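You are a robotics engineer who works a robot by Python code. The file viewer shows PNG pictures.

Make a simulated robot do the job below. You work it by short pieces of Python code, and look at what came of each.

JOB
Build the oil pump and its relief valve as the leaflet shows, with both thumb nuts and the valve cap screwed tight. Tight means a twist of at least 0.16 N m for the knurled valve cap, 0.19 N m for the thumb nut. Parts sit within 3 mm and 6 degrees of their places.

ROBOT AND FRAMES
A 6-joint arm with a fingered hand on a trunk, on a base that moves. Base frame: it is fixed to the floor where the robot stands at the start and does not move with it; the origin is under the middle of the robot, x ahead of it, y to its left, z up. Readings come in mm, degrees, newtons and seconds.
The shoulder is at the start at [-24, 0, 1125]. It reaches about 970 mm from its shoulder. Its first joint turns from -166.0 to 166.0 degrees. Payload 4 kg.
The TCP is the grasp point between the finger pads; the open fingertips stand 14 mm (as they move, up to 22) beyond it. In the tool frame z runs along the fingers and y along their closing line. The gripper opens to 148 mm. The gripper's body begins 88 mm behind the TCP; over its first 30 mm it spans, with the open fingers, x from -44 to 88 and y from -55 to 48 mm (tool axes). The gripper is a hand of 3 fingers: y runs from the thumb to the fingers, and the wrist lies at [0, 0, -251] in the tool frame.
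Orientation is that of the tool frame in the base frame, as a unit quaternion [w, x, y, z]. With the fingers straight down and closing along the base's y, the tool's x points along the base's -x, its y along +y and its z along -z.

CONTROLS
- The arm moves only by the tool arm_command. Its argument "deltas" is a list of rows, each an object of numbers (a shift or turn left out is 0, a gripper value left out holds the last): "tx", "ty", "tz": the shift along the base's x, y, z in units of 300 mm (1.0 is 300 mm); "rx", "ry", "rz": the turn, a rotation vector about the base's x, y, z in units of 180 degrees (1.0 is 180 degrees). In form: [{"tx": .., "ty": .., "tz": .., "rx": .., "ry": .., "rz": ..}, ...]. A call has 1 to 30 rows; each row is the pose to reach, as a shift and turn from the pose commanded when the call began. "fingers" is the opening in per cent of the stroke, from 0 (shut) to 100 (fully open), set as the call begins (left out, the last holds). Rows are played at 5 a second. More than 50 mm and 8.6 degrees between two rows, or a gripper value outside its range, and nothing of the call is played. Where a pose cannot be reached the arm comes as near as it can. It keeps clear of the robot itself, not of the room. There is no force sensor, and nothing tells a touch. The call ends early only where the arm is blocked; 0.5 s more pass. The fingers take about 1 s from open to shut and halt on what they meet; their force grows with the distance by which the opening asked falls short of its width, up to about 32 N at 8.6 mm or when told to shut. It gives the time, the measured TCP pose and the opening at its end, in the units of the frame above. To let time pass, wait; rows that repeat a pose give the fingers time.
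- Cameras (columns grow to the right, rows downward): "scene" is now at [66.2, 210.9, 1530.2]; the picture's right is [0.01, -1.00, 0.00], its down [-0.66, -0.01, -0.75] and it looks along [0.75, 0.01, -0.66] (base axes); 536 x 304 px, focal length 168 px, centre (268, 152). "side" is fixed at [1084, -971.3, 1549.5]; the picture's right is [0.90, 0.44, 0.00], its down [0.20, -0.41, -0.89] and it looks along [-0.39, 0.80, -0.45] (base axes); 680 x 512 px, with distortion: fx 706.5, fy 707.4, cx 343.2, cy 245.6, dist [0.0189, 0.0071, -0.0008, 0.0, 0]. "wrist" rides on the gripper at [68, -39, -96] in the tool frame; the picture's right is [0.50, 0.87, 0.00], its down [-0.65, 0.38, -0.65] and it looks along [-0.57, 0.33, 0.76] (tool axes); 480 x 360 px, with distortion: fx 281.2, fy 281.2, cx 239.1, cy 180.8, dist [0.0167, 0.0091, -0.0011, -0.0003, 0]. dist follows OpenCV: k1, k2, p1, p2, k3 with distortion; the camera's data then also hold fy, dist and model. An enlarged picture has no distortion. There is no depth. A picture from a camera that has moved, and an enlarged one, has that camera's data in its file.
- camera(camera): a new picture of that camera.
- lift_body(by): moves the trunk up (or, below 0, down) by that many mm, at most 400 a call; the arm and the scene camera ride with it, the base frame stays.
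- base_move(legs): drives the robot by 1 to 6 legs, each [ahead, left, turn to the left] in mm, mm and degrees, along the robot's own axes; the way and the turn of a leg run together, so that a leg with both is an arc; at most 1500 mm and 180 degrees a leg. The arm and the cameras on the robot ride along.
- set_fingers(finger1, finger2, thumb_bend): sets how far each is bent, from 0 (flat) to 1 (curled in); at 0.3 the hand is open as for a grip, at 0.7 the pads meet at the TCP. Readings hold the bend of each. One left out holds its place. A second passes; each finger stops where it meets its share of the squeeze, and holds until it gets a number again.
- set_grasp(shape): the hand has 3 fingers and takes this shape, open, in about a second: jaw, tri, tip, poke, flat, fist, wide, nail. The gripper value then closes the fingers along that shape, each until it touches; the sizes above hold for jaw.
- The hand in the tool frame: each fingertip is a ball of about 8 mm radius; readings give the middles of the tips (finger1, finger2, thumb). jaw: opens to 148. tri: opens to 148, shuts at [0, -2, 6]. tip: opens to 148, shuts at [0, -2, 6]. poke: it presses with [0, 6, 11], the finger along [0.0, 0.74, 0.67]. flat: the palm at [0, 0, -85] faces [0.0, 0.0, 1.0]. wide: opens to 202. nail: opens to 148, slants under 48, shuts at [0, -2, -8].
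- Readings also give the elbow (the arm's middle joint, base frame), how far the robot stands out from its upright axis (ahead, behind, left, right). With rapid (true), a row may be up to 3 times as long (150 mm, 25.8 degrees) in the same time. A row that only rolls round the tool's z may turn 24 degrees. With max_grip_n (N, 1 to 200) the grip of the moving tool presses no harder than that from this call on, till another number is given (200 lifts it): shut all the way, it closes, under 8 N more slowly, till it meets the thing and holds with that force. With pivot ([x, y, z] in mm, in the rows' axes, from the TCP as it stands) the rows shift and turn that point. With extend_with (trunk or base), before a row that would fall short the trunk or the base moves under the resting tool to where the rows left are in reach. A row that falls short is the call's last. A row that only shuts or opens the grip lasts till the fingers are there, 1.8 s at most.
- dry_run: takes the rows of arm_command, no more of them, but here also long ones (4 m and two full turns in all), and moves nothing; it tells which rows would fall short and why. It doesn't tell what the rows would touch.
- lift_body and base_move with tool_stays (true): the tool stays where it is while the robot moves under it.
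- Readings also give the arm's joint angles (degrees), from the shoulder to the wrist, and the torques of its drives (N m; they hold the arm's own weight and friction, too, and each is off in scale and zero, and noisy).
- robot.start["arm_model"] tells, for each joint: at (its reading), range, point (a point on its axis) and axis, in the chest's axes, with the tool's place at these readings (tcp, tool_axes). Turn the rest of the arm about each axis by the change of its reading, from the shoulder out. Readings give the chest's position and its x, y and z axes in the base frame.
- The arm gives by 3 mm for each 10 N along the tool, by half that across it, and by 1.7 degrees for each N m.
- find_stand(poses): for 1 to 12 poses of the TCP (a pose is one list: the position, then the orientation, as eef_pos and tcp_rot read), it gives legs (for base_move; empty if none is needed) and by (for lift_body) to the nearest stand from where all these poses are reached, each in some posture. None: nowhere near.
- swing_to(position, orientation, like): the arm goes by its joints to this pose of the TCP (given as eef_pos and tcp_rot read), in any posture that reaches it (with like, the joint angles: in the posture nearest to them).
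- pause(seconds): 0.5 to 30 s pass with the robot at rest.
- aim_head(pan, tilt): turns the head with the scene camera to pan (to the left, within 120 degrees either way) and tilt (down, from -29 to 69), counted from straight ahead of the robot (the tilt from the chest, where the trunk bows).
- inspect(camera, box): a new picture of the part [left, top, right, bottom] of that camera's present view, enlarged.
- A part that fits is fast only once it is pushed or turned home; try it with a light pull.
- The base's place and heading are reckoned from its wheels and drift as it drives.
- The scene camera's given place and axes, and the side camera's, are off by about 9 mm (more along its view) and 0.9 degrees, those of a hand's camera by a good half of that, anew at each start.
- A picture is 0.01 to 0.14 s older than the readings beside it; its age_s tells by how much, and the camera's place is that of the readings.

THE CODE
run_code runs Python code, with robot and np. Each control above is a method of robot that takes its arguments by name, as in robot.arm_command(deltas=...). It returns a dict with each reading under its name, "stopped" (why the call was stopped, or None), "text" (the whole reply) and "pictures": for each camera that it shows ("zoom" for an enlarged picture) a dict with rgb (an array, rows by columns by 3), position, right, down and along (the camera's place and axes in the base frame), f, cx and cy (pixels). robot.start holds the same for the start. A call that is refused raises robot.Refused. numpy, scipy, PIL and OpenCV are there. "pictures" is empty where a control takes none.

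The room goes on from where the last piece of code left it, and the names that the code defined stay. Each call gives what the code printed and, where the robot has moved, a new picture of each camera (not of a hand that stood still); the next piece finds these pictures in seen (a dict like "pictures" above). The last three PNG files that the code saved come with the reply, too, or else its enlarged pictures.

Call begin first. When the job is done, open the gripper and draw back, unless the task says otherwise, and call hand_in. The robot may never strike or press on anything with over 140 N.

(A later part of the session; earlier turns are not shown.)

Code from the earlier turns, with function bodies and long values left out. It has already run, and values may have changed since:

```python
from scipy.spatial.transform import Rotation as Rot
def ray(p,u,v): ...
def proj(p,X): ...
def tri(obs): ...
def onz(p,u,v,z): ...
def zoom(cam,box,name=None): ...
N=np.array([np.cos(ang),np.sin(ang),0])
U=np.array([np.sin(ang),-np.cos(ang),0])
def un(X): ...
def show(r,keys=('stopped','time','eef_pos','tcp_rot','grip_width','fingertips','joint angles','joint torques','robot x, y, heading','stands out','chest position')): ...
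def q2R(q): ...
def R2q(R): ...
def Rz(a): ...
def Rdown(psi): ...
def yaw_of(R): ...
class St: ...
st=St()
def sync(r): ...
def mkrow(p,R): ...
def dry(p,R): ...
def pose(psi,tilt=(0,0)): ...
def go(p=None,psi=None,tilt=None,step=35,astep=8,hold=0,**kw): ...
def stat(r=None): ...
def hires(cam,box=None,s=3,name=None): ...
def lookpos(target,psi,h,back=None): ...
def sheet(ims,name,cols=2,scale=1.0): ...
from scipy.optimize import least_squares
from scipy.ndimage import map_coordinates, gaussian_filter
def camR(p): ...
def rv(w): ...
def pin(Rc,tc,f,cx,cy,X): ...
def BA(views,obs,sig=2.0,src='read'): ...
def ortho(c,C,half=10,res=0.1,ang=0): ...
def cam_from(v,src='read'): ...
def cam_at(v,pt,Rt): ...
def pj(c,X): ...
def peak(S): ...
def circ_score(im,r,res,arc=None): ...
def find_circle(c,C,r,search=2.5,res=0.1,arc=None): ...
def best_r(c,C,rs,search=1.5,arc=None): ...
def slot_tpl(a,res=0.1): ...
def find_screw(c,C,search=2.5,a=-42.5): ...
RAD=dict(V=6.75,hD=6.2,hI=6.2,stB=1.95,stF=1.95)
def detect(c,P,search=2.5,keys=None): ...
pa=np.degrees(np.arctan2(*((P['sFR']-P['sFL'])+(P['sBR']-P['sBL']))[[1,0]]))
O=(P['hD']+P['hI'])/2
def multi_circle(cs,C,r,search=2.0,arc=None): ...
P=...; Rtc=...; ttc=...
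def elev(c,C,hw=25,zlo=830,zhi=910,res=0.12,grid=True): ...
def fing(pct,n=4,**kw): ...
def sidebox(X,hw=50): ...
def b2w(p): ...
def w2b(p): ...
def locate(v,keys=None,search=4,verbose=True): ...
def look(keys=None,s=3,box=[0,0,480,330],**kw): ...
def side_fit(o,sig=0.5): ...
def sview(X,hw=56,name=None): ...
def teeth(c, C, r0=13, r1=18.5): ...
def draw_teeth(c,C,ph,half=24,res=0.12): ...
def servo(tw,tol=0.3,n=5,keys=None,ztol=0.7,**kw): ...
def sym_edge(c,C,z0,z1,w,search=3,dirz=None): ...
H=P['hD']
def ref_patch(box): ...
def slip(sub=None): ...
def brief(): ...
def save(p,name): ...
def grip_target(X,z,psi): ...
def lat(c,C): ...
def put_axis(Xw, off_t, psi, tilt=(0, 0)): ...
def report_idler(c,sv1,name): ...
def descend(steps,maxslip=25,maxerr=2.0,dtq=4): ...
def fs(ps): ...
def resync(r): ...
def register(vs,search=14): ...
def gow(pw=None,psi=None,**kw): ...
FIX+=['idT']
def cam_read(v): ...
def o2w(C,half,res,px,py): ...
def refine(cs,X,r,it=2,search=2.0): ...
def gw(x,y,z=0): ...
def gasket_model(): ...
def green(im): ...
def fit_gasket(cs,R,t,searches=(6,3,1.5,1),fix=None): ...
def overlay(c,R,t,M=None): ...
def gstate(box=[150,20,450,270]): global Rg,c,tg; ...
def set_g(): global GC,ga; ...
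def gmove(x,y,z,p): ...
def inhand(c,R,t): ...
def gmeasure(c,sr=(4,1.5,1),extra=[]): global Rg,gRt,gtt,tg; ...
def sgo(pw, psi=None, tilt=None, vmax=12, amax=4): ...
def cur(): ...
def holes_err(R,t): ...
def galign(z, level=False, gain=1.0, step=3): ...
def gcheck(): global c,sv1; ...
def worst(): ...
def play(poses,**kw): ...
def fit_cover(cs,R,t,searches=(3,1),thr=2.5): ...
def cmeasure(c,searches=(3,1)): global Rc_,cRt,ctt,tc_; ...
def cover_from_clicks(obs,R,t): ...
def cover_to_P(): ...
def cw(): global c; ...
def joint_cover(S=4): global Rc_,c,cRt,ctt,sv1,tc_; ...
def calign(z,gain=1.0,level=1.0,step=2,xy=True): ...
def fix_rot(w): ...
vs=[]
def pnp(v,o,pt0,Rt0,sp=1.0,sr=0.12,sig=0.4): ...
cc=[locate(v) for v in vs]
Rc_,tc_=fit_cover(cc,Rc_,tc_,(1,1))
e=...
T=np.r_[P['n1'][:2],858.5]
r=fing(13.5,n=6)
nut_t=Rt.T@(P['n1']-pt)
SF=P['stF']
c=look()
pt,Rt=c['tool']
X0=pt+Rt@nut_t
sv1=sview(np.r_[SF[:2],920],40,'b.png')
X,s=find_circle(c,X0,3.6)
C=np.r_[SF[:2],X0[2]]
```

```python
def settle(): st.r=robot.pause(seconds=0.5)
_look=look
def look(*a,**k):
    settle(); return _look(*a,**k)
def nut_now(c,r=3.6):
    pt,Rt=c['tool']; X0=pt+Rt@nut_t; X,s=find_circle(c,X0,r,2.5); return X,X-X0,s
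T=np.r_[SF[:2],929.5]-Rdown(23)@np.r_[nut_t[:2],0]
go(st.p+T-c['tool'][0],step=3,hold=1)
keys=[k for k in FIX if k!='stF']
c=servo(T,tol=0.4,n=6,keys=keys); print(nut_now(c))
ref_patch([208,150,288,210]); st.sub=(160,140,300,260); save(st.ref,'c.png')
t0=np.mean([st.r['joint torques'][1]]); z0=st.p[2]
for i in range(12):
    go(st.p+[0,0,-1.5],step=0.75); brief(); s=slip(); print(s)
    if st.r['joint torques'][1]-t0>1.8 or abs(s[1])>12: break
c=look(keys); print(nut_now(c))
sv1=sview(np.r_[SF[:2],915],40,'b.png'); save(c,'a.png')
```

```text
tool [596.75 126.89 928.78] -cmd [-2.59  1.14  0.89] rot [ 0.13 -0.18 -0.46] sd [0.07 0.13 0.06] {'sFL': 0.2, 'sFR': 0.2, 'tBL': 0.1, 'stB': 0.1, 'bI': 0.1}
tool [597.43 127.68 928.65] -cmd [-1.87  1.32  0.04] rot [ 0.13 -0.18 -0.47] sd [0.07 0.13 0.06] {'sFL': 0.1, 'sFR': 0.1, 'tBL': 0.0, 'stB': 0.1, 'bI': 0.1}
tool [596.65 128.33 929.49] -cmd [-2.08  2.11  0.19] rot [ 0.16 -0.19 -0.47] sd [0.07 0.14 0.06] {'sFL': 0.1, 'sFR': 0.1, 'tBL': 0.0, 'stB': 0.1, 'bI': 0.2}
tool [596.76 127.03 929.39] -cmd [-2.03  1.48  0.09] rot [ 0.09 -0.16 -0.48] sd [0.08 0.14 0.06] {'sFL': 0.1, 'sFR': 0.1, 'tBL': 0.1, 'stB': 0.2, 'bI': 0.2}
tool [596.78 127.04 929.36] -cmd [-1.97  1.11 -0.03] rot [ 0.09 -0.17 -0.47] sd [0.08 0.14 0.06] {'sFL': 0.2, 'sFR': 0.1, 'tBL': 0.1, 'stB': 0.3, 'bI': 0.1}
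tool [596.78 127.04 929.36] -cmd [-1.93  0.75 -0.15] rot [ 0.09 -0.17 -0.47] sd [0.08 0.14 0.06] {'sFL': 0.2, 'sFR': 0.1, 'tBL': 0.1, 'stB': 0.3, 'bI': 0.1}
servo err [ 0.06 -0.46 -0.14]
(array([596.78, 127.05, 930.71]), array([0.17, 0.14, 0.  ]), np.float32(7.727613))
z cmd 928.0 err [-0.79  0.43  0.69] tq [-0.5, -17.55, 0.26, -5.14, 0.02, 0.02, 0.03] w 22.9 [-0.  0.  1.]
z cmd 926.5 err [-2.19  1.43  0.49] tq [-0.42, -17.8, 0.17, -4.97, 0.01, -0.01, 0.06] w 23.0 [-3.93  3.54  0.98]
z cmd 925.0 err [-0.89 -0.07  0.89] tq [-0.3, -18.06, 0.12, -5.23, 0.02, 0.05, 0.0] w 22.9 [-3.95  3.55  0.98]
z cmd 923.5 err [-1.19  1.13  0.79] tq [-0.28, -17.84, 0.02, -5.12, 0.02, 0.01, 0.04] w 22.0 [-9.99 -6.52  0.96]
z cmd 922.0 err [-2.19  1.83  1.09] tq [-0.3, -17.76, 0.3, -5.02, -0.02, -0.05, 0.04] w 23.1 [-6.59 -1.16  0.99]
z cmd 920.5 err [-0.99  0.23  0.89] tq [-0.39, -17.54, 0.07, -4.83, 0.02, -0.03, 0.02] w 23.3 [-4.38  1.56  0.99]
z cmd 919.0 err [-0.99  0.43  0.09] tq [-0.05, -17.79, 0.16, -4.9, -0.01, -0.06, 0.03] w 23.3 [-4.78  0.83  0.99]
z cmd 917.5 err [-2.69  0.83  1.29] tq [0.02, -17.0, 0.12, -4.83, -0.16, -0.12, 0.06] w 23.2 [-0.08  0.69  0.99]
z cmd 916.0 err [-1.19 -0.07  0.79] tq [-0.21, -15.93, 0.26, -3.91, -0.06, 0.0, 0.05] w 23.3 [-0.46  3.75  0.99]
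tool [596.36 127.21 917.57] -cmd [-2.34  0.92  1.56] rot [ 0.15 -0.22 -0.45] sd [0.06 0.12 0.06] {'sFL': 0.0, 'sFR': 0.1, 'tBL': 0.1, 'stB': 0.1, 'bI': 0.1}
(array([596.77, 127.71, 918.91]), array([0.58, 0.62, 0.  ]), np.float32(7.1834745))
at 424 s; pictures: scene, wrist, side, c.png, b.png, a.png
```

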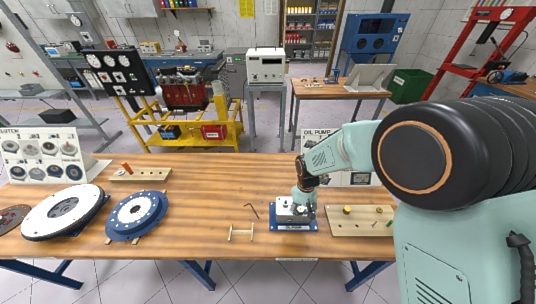

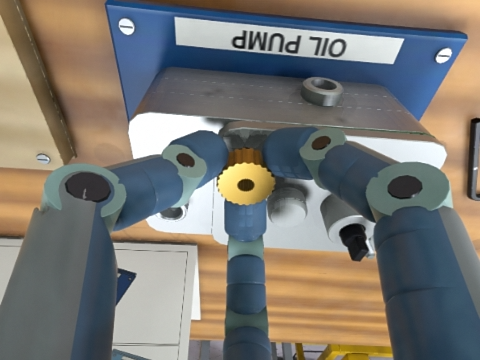

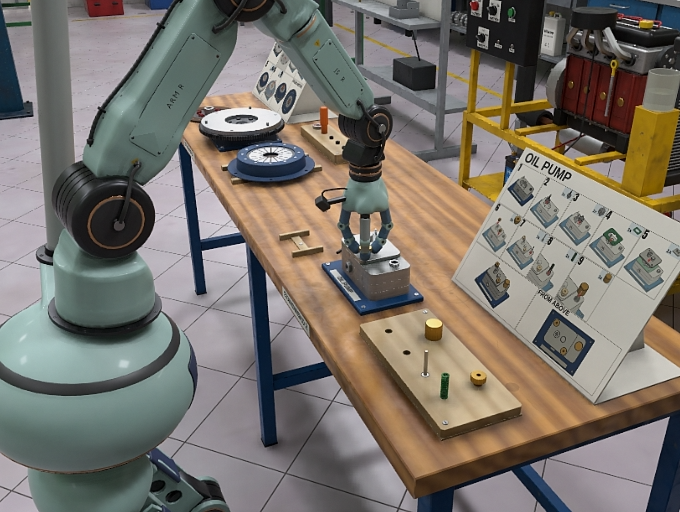

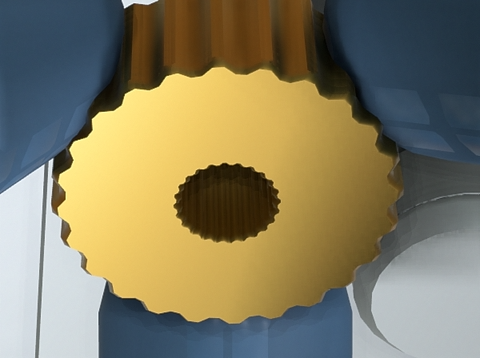

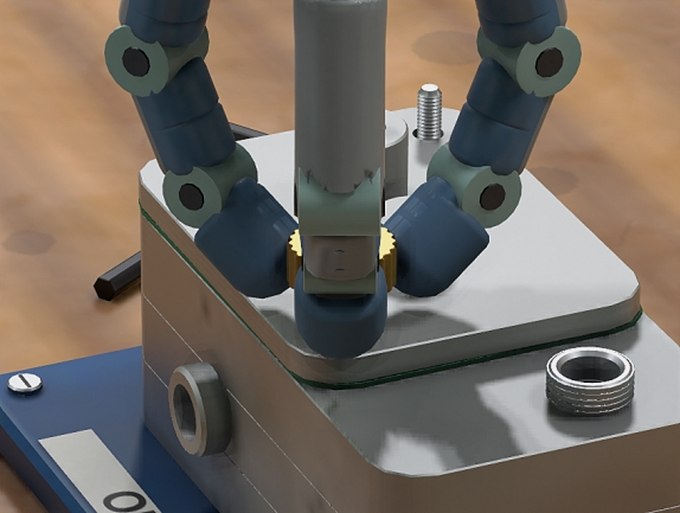

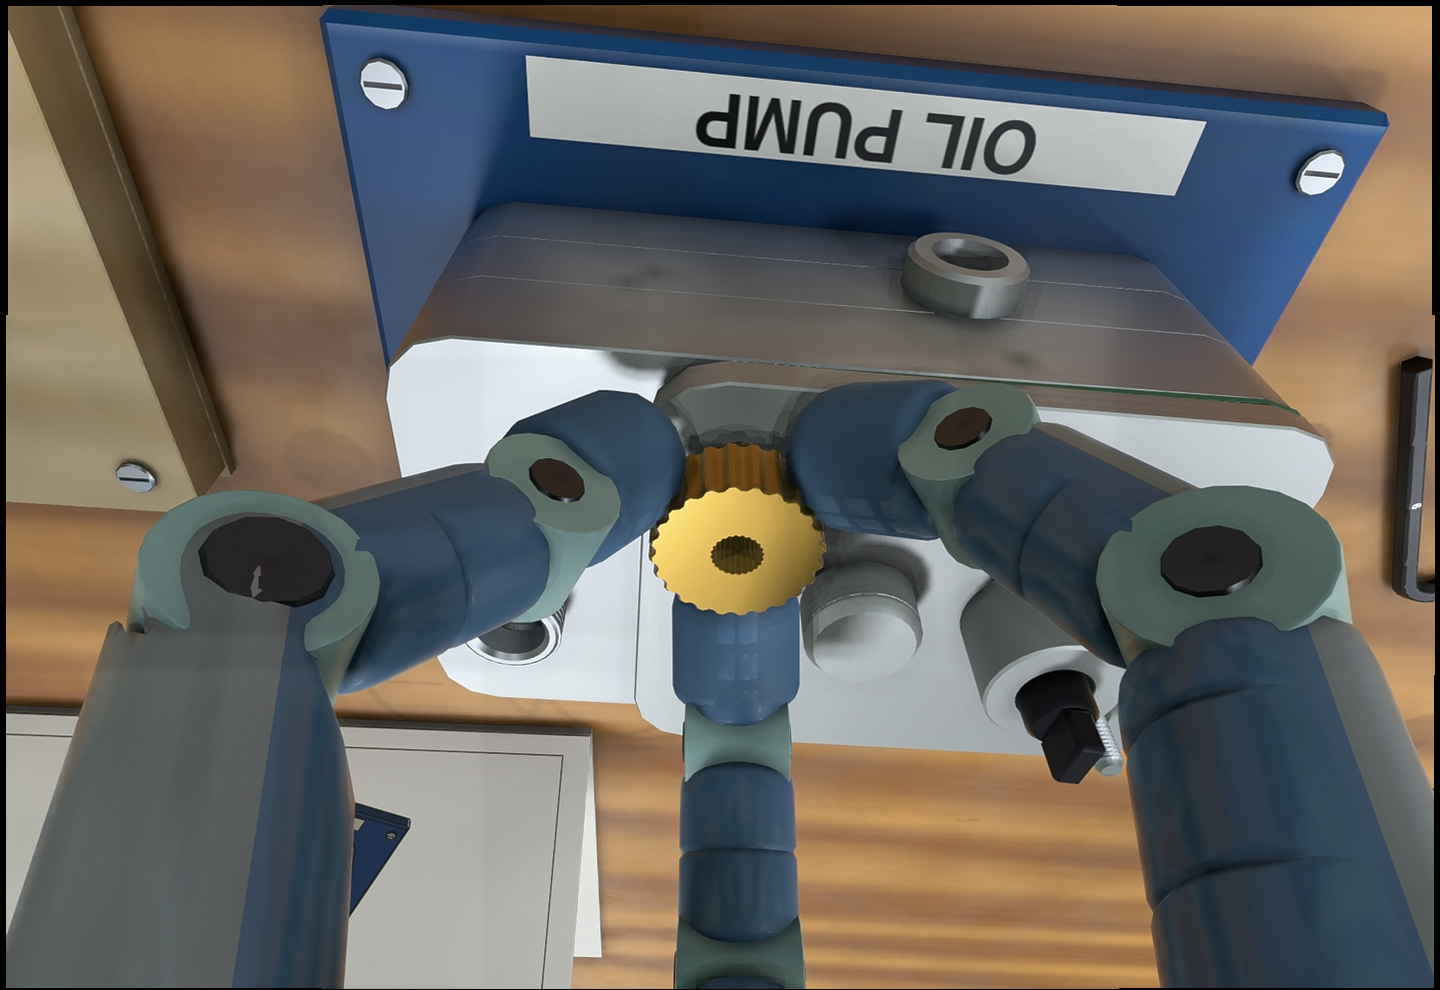

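```python
def tq7(n=3):
    a=[]
    for i in range(n):
        st.r=robot.pause(seconds=0.5); a.append(st.r['joint torques'])
    return np.mean(a,0)
def top_on_axis(c,A,z0,r,search=3):
    X,s=find_circle(c,np.r_[A[:2],z0],r,search); o,d=ray(c,*pj(c,X))
    t=((A[:2]-o[:2])@d[:2])/(d[:2]@d[:2]); Y=o+t*d
    return Y[2],np.linalg.norm(Y[:2]-A[:2]),s
def knurl(c,C,n=24,r0=11.3,r1=12.3):
    res=0.06; im=ortho(c,C,14,res).astype(np.float32).mean(2); m=im.shape[0]//2
    th=np.radians(np.arange(0,360,0.5)); rr=np.arange(r0,r1,0.1)
    pol=map_coordinates(im,[m-np.outer(rr,np.sin(th))/res,m+np.outer(rr,np.cos(th))/res],order=1).mean(0)
    pol-=gaussian_filter(pol,15,mode='wrap'); 
    F=np.abs(np.fft.rfft(pol)); z=(pol*np.exp(1j*n*th)).sum()
    return np.degrees(np.angle(z))/n%(360/n),int(F[10:].argmax()+10)
print(tq7(),top_on_axis(c,SF,919,3.6))
ref_patch([208,150,288,210])
for i in range(5):
    go(st.p+[0,0,-0.1],psi=st.psi-14,astep=5); t=tq7(2); brief(); print('\n   ',t,slip())
c=look(keys); z,e,s=top_on_axis(c,SF,919,3.6); print(z,e,s,knurl(c,np.r_[SF[:2],z]))
sv1=sview(np.r_[SF[:2],915],40,'b.png'); save(c,'a.png'); save(elev(sv1,SF,22,890,930,0.06),'c.png')
```

```text
[ -0.1  -15.68   0.15  -4.17  -0.01  -0.13   0.03] (np.float64(919.3558003413416), np.float64(0.015349198744498851), np.float32(7.1933694))
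z cmd 915.9 err [-1.19  0.13  0.79] tq [0.03, -15.71, 0.07, -4.46, -0.01, -0.26, 0.08] w 23.2 
    [ -0.07 -15.66   0.04  -4.47  -0.01  -0.26   0.08] [-0.5  -2.01  0.78]
z cmd 915.8 err [-1.29  0.03  1.09] tq [-0.27, -16.31, 0.31, -4.45, 0.02, -0.1, 0.06] w 23.2 
    [ -0.2  -16.3    0.21  -4.38   0.01  -0.09   0.06] [-38.47 -88.87   0.51]
z cmd 915.7 err [-1.29  0.03  0.89] tq [-0.08, -15.29, 0.23, -3.95, 0.0, -0.07, 0.04] w 23.2 
    [ -0.1  -15.3    0.2   -3.94   0.01  -0.08   0.05] [-0.01 -0.2   0.84]
z cmd 915.6 err [-1.39  0.13  0.89] tq [-0.02, -15.44, 0.03, -4.1, 0.0, -0.17, 0.06] w 23.2 
    [ -0.06 -15.47   0.09  -4.12  -0.01  -0.16   0.04] [-0.65 -0.32  0.93]
z cmd 915.5 err [-1.39  0.13  0.99] tq [-0.19, -15.55, 0.19, -3.95, -0.02, -0.04, 0.05] w 23.2 
    [ -0.09 -15.5    0.24  -4.04  -0.03  -0.04   0.07] [ 0.04 -1.    0.9 ]
tool [596.35 127.39 917.23] -cmd [-2.35  1.09  1.73] rot [ 0.11 -0.15 -0.51] sd [0.43 0.11 0.38] {'V': 0.0, 'cap': 0.2, 'tD': 0.1, 'tI': 0.1}
918.9531868740169 0.011783859452757296 5.2992406 (np.float64(1.2283339969978357), 24)
at 436 s; pictures: scene, wrist, side, b.png, a.png, c.png
```

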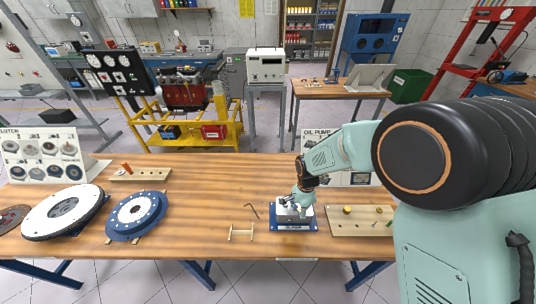

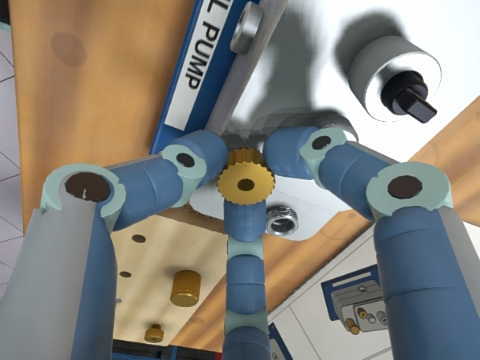

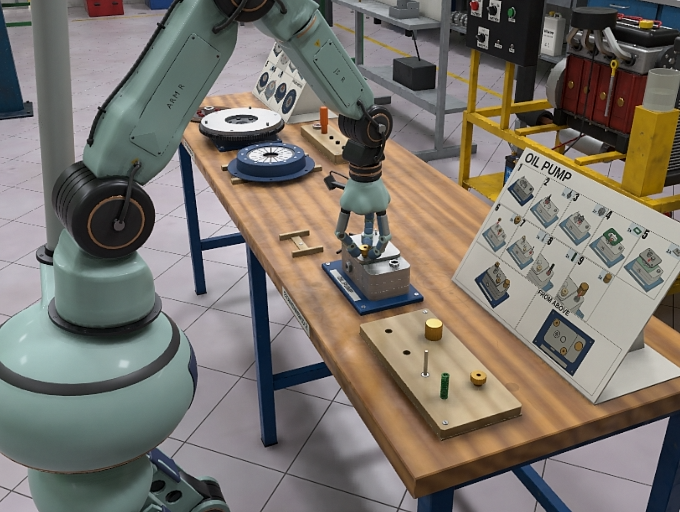

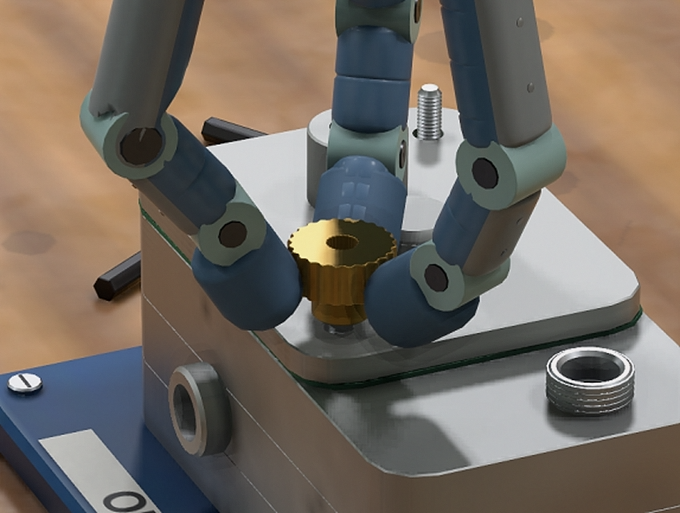

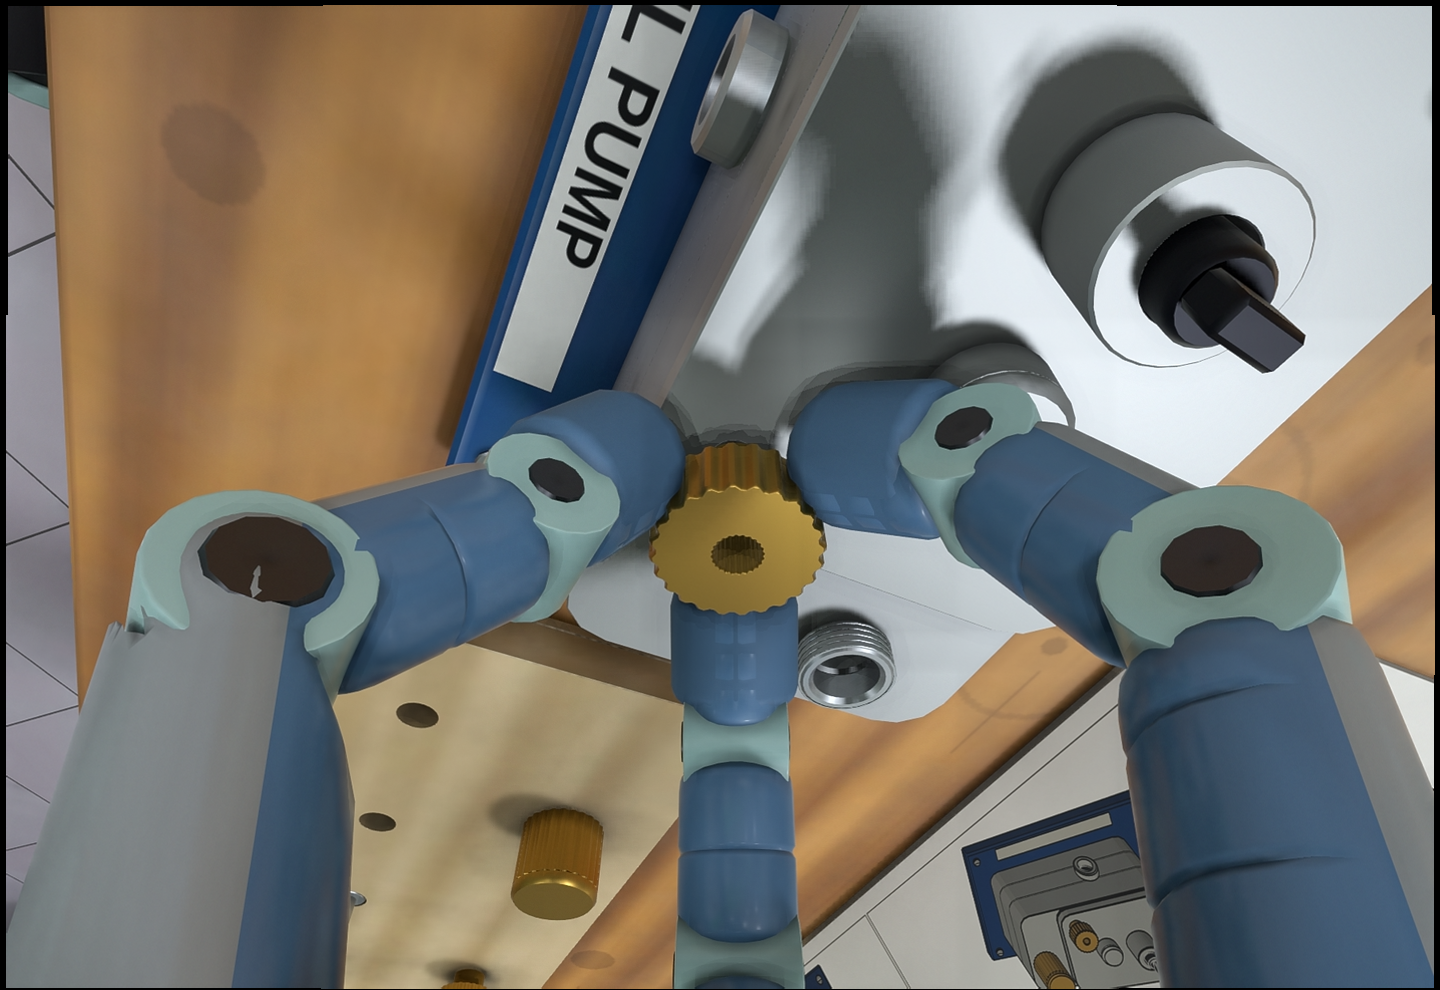

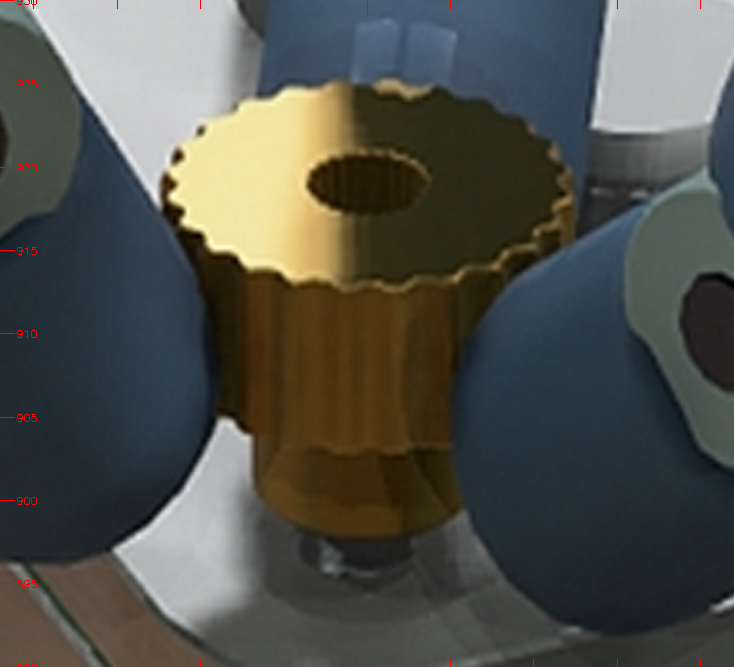

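```python
def side_top(A,z0,r,search=3):
    global sv1
    sv1=sview(np.r_[A[:2],z0],40); return top_on_axis(sv1,A,z0,r,search)
def stroke(A,ztop,psi_hi,psi_lo,open_pct,close_pct,zoff,pitch=2.0,seg=22.5,tstop=0.12,r=3.6):
    fing(open_pct,n=2)
    go(np.r_[st.p[:2],ztop+zoff],psi=psi_hi,astep=8,hold=1)
    fing(close_pct,n=4)
    n=int(np.ceil((psi_hi-psi_lo)/seg)); d=(psi_hi-psi_lo)/n; tq=[]
    for i in range(n):
        go(st.p+[0,0,-pitch*d/360],psi=st.psi-d,astep=6); tq.append(st.r['joint torques'][6])
        if tq[-1]>tstop:
            t=tq7(3)[6]; tq.append(round(t,2))
            if t>tstop: print('torque up',tq,'psi',st.psi); return True
    print('tq7',tq,'tq2',st.r['joint torques'][1],'w',st.r['grip_width'],end=' '); return False
ztop,e,s=side_top(SF,919,3.6); print(ztop,e,s)
zoff=st.p[2]-ztop+0.3; print(zoff)
for k in range(4):
    up=stroke(SF,ztop,41.6,-47.4,22,13.5,zoff)
    if up: break
    ztop,e,s=side_top(SF,ztop-0.5,3.6); print('top %.2f %.2f %.1f'%(ztop,e,s))
c=look(keys); print(top_on_axis(c,SF,ztop,3.6)); save(c,'a.png'); save(sv1,'b.png')
```

```text
918.9721346023421 0.08630494771977197 4.351116
-3.1605818201748663
tq7 [0.05, 0.07, 0.08, 0.04] tq2 -19.36 w 25.2 top 918.75 0.09 4.8
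tq7 [0.06, 0.08, 0.07, 0.05] tq2 -18.32 w 24.2 top 918.44 0.06 4.4
tq7 [-0.02, 0.01, 0.0, 0.06] tq2 -19.01 w 23.8 top 918.24 0.08 4.9
tq7 [0.03, 0.02, 0.05, 0.04] tq2 -19.49 w 22.3 top 918.00 0.07 4.5
tool [596.64 127.46 914.98] -cmd [-2.06  1.16  0.39] rot [-0.29  0.2  -0.58] sd [0.43 0.11 0.37] {'V': 0.1, 'cap': 0.2, 'tD': 0.1, 'tI': 0.1}
(np.float64(917.9895714710278), np.float64(0.038535692999911296), np.float32(4.9617386))
at 480 s; pictures: scene, wrist, side, a.png, b.png
```

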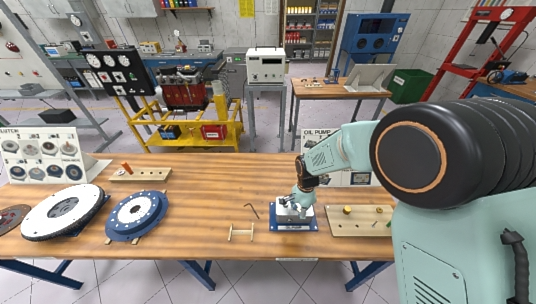

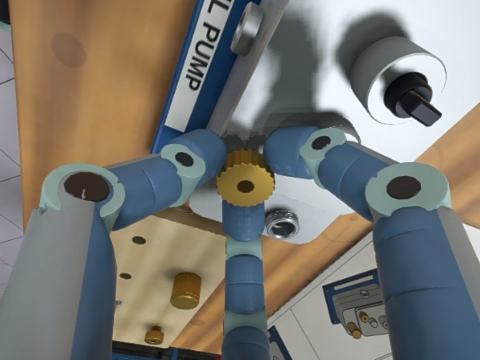

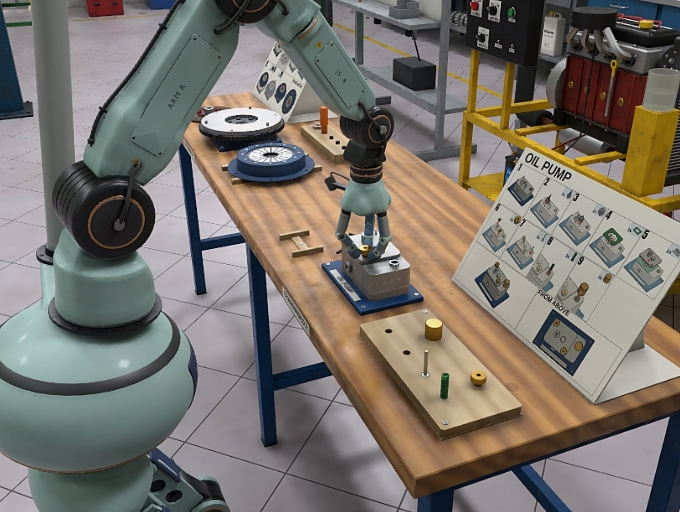

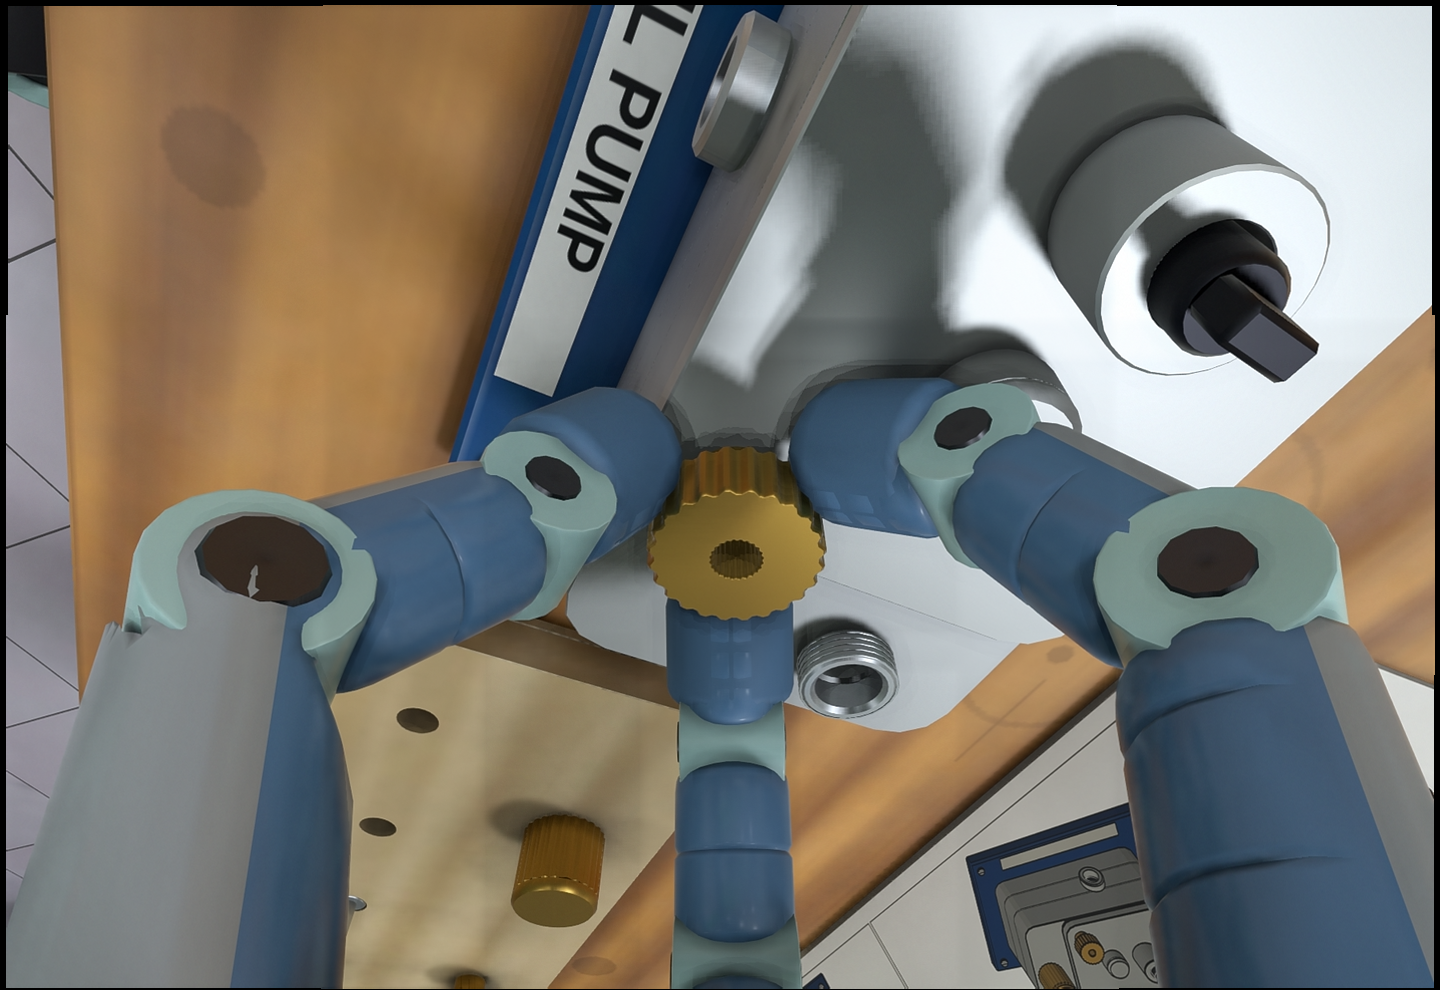

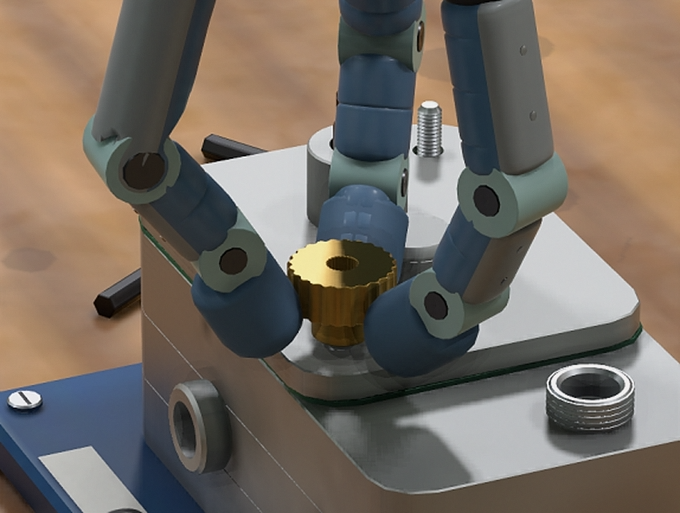

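```python
zoff=-0.3
for k in range(12):
    up=stroke(SF,ztop,41.6,-47.4,22,13.5,zoff,pitch=1.0,seg=30 if ztop>916.1 else 15)
    if up: break
    z,e,s=side_top(SF,ztop-0.25,3.6); print('top %.2f %.2f %.1f'%(z,e,s))
    if ztop-z<0.1: print('no advance'); ztop=z; break
    ztop=z
c=look(keys); print(top_on_axis(c,SF,ztop,3.6)); save(c,'a.png'); sview(np.r_[SF[:2],910],40,'b.png'); stat()
```

```text
tq7 [0.01, 0.07, 0.07] tq2 -18.02 w 24.0 top 917.72 0.07 4.3
tq7 [0.08, 0.05, 0.04] tq2 -18.08 w 22.6 top 917.37 0.09 4.0
tq7 [0.0, 0.05, 0.03] tq2 -18.59 w 22.5 top 917.19 0.08 4.4
tq7 [0.1, 0.0, 0.0] tq2 -17.66 w 24.3 top 916.97 0.09 4.5
tq7 [-0.01, 0.02, 0.05] tq2 -19.04 w 21.5 top 916.73 0.08 4.4
tq7 [0.03, 0.11, 0.09] tq2 -19.0 w 23.5 top 916.50 0.10 4.7
tq7 [0.0, 0.02, 0.01] tq2 -19.57 w 22.0 top 916.23 0.10 4.6
tq7 [0.04, 0.03, 0.07] tq2 -19.1 w 24.5 top 915.99 0.11 5.0
tq7 [0.01, 0.03, 0.1, 0.0, 0.02, 0.05] tq2 -20.33 w 23.5 top 915.72 0.07 4.5
tq7 [0.01, 0.04, 0.07, 0.07, 0.06, -0.02] tq2 -18.09 w 22.1 top 915.46 0.17 4.7
tq7 [0.02, 0.02, 0.0, 0.0, 0.02, 0.01] tq2 -17.99 w 20.9 top 915.20 0.14 4.4
tq7 [0.03, 0.05, 0.07, 0.02, -0.02, 0.01] tq2 -17.8 w 19.1 top 915.23 0.10 4.6
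no advance
tool [596.84 127.49 915.78] -cmd [-1.87  1.19  1.14] rot [-0.02  0.04 -0.18] sd [0.44 0.11 0.38] {'V': 0.0, 'cap': 0.2, 'tD': 0.1, 'tI': 0.3}
(np.float64(915.1560218184561), np.float64(0.023907797617140725), np.float32(5.371417))
t 610.8 cmd [600.59 125.77 914.65] psi -47.4 err [-1.59  0.23  0.85] rot [-0.01  0.26  0.11] w 20.7 
   j [-11.7, 25.4, 0.0, 110.4, -2.4, 36.9, 17.9] tq [-0.17, -17.56, 0.25, -4.88, -0.01, 0.03, 0.03] 
   tips [[14.5, 9.0, 5.6], [-14.6, 8.4, 6.5], [-0.4, -16.8, 5.2]]
at 611 s; pictures: scene, wrist, side, a.png, b.png
```

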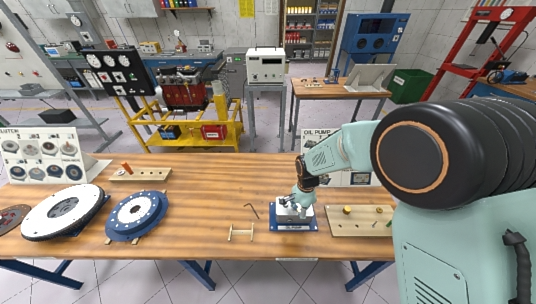

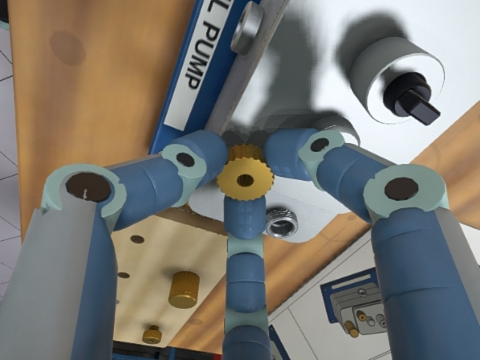

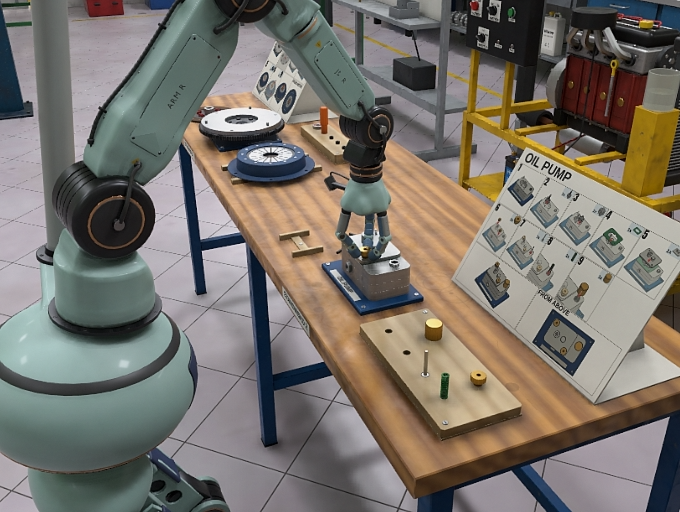

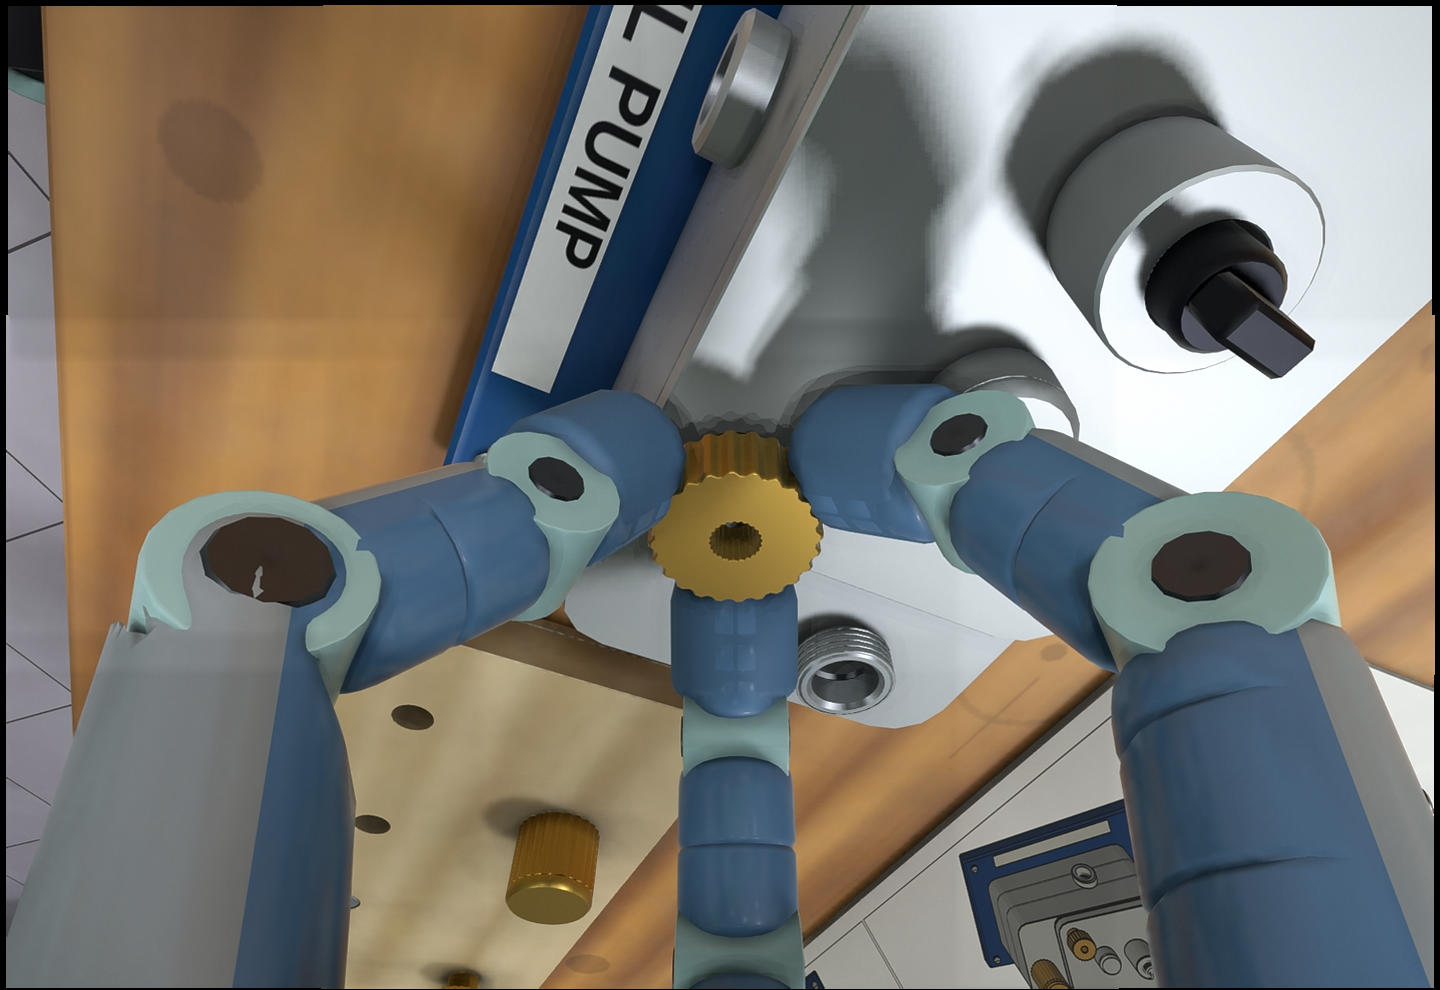

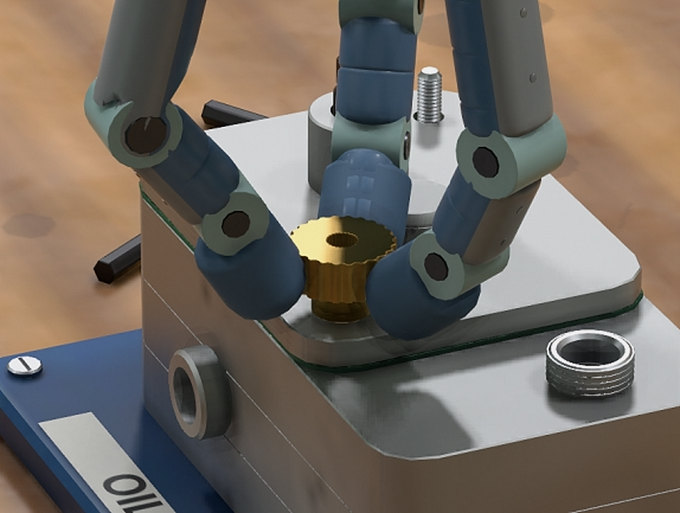

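```python
def knurl_world(A,z,r=3.6,**kw):
    # knurl phase from a close wrist picture, in the frame of the readings
    v=zoom('wrist',[208,150,288,210]); v=dict(v); v['read']=st.r; cc=cam_read(v)
    X,s=find_circle(cc,np.r_[A[:2],z],r,3); return knurl(cc,X,**kw)[0]
def tighten(A,z,n=12,d=3,tstop=0.30,base=0.03,r=3.6,per=15,**kw):
    k0=knurl_world(A,z,r,**kw); tot=0
    for i in range(n):
        go(psi=st.psi-d); t=tq7(4); k=knurl_world(A,z,r,**kw); dk=(k-k0+per*0.7)%per-per*0.7; k0=k; tot+=dk
        R=q2R(st.r['tcp_rot']); lag=np.degrees(Rot.from_matrix(R@st.R.T).as_rotvec())[2]
        print('psi %.1f tq7 %.3f tq2 %.1f part turned %.1f (sum %.1f) lag %.2f w %.1f'%(st.psi,t[6],t[1],dk,tot,lag,st.r['grip_width']),st.r['fingertips'])
        if t[6]-base>tstop: return True
    return False
fing(22,n=2); go(np.r_[st.p[:2],914.3],psi=25,hold=1); print('free',tq7(8))
fing(0,n=5,max_grip_n=200); print('gripped',tq7(6)); stat()
tighten(SF,915.2,n=10,d=3)
hires('wrist',[120,90,360,270],4,'a.png');
```

```text
free [ -0.34 -17.69   0.18  -4.89   0.03   0.02   0.03]
gripped [ -0.74 -20.23   0.14  -5.36   0.16   0.43   0.01]
t 624.0 cmd [600.59 125.77 914.3 ] psi 25.0 err [-1.09 -0.37  0.  ] rot [-0.05  0.22  0.07] w 20.1 
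   j [-11.7, 25.4, 0.0, 110.5, -2.5, 36.8, -54.2] tq [-0.74, -20.3, 0.17, -5.42, 0.14, 0.42, 0.0] 
   tips [[14.9, 8.7, 4.4], [-15.1, 7.6, 4.9], [-0.4, -15.9, 5.2]]
psi 22.0 tq7 0.045 tq2 -21.4 part turned 0.0 (sum 0.0) lag 0.15 w 19.9 [[14.9, 8.7, 4.4], [-14.7, 9.4, 4.8], [-0.4, -15.9, 5.2]]
psi 19.0 tq7 0.045 tq2 -22.5 part turned -4.2 (sum -4.2) lag 0.00 w 19.6 [[14.4, 8.6, 4.1], [-14.7, 7.9, 5.2], [-0.4, -15.9, 5.2]]
psi 16.0 tq7 0.068 tq2 -22.7 part turned -2.8 (sum -7.0) lag 0.21 w 19.6 [[14.4, 8.6, 4.1], [-14.7, 7.9, 5.2], [-0.4, -15.9, 5.2]]
psi 13.0 tq7 0.065 tq2 -22.5 part turned -3.3 (sum -10.3) lag 0.10 w 19.6 [[14.4, 8.6, 4.1], [-14.7, 7.9, 5.2], [-0.4, -15.9, 5.2]]
psi 10.0 tq7 0.050 tq2 -21.4 part turned -1.7 (sum -12.0) lag 0.21 w 20.0 [[15.2, 8.3, 4.9], [-14.6, 8.1, 4.9], [-0.4, -15.9, 5.2]]
psi 7.0 tq7 0.060 tq2 -22.6 part turned -3.8 (sum -15.8) lag 0.34 w 20.0 [[15.2, 8.3, 4.9], [-14.6, 8.1, 4.9], [-0.4, -15.9, 5.2]]
psi 4.0 tq7 0.050 tq2 -21.6 part turned -3.3 (sum -19.1) lag 0.13 w 20.0 [[15.2, 8.3, 4.9], [-14.6, 8.1, 4.9], [-0.4, -15.9, 5.2]]
psi 1.0 tq7 0.058 tq2 -22.6 part turned -2.8 (sum -21.8) lag -0.08 w 20.1 [[15.2, 8.3, 4.9], [-14.0, 9.4, 5.8], [-0.4, -15.9, 5.2]]
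psi -2.0 tq7 0.053 tq2 -22.7 part turned -2.9 (sum -24.7) lag 0.17 w 20.2 [[15.2, 8.3, 4.9], [-14.0, 9.4, 5.8], [-0.4, -15.9, 5.2]]
psi -5.0 tq7 0.058 tq2 -21.4 part turned -3.8 (sum -28.6) lag 0.19 w 20.5 [[15.2, 8.3, 4.9], [-13.3, 7.6, 4.6], [-0.4, -15.9, 5.2]]
at 651 s; pictures: scene, wrist, side, a.png
```

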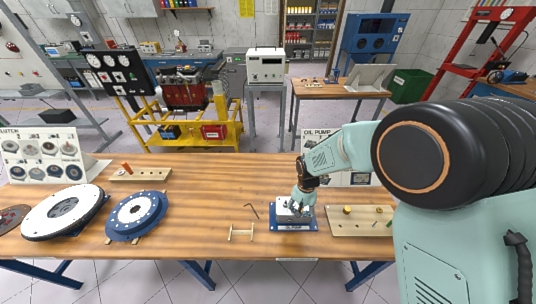

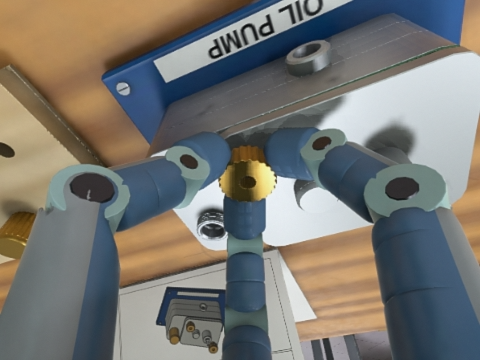

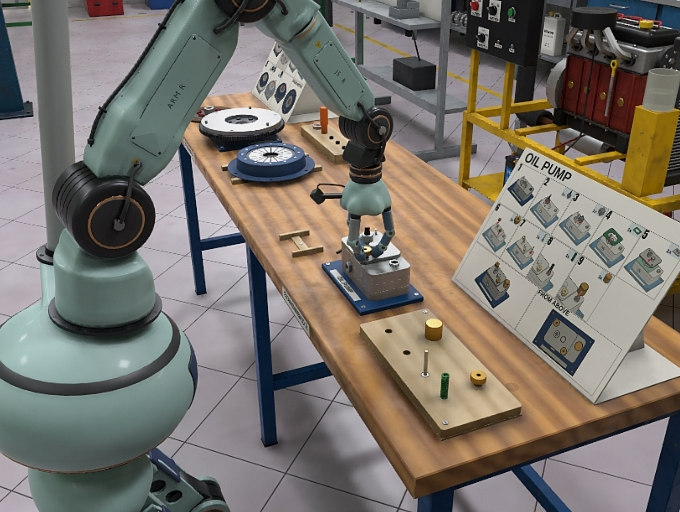

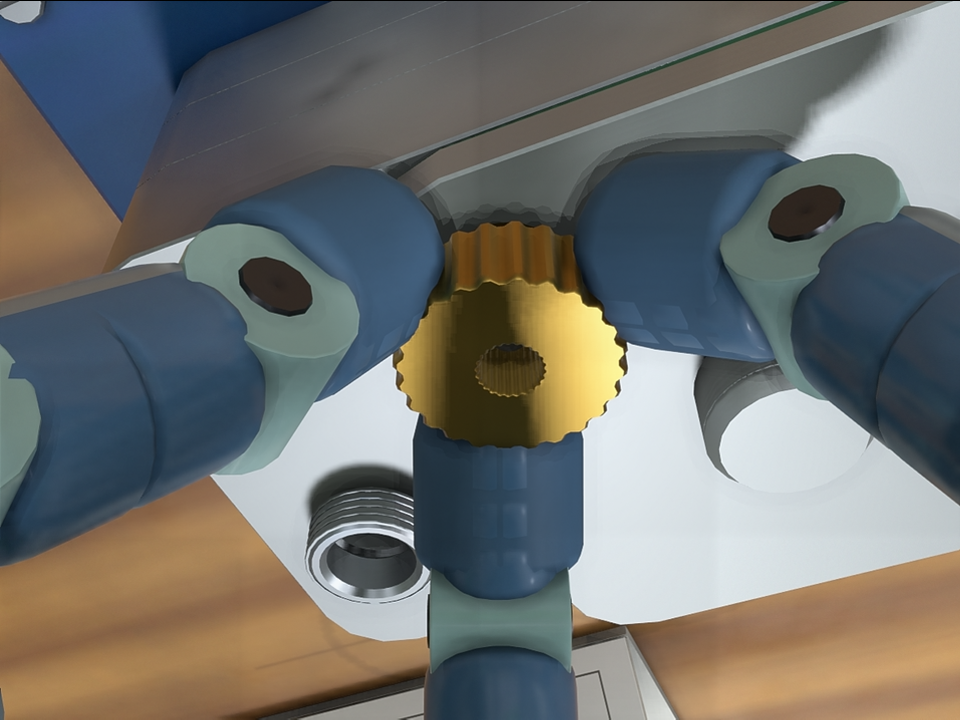

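```python
go(st.p+[0,0,-2.0],step=1)
up=tighten(SF,915.1,n=8,d=5,tstop=0.2)
print(side_top(SF,915.1,3.6)); save(sv1,'b.png')
```

```text
psi -10.0 tq7 0.048 tq2 -18.9 part turned -4.9 (sum -4.9) lag -0.21 w 20.6 [[15.2, 8.3, 4.9], [-13.3, 7.6, 4.6], [-0.4, -15.9, 5.2]]
psi -15.0 tq7 0.055 tq2 -18.4 part turned -5.4 (sum -10.3) lag -0.06 w 20.5 [[15.2, 8.3, 4.9], [-13.3, 7.6, 4.6], [-0.4, -15.9, 5.2]]
psi -20.0 tq7 0.070 tq2 -19.3 part turned -4.7 (sum -15.0) lag -0.04 w 20.5 [[15.2, 8.3, 4.9], [-13.8, 8.5, 5.0], [-0.4, -15.9, 5.2]]
psi -25.0 tq7 0.060 tq2 -19.6 part turned -5.0 (sum -20.0) lag -0.07 w 20.5 [[15.2, 8.3, 4.9], [-13.8, 8.5, 5.0], [-0.4, -15.9, 5.2]]
psi -30.0 tq7 0.048 tq2 -18.1 part turned -5.9 (sum -25.9) lag -0.27 w 19.9 [[10.5, 7.8, 3.3], [-12.8, 4.3, 3.5], [-0.3, -13.0, 4.4]]
psi -35.0 tq7 0.080 tq2 -17.4 part turned -4.6 (sum -30.5) lag -0.02 w 19.8 [[10.5, 7.8, 3.3], [-12.2, 3.4, 3.2], [-0.3, -13.0, 4.4]]
psi -40.0 tq7 0.040 tq2 -17.5 part turned -4.2 (sum -34.8) lag -0.13 w 19.7 [[11.4, 8.3, 2.8], [-12.1, 5.0, 3.3], [-0.3, -13.0, 4.4]]
psi -45.0 tq7 0.070 tq2 -16.4 part turned -5.9 (sum -40.7) lag 0.08 w 19.7 [[9.2, 8.3, 3.2], [-12.8, 3.7, 2.8], [-0.3, -13.0, 4.4]]
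(np.float64(915.0290382674934), np.float64(0.15786981477508402), np.float32(4.261981))
at 674 s; pictures: scene, wrist, side, b.png
```

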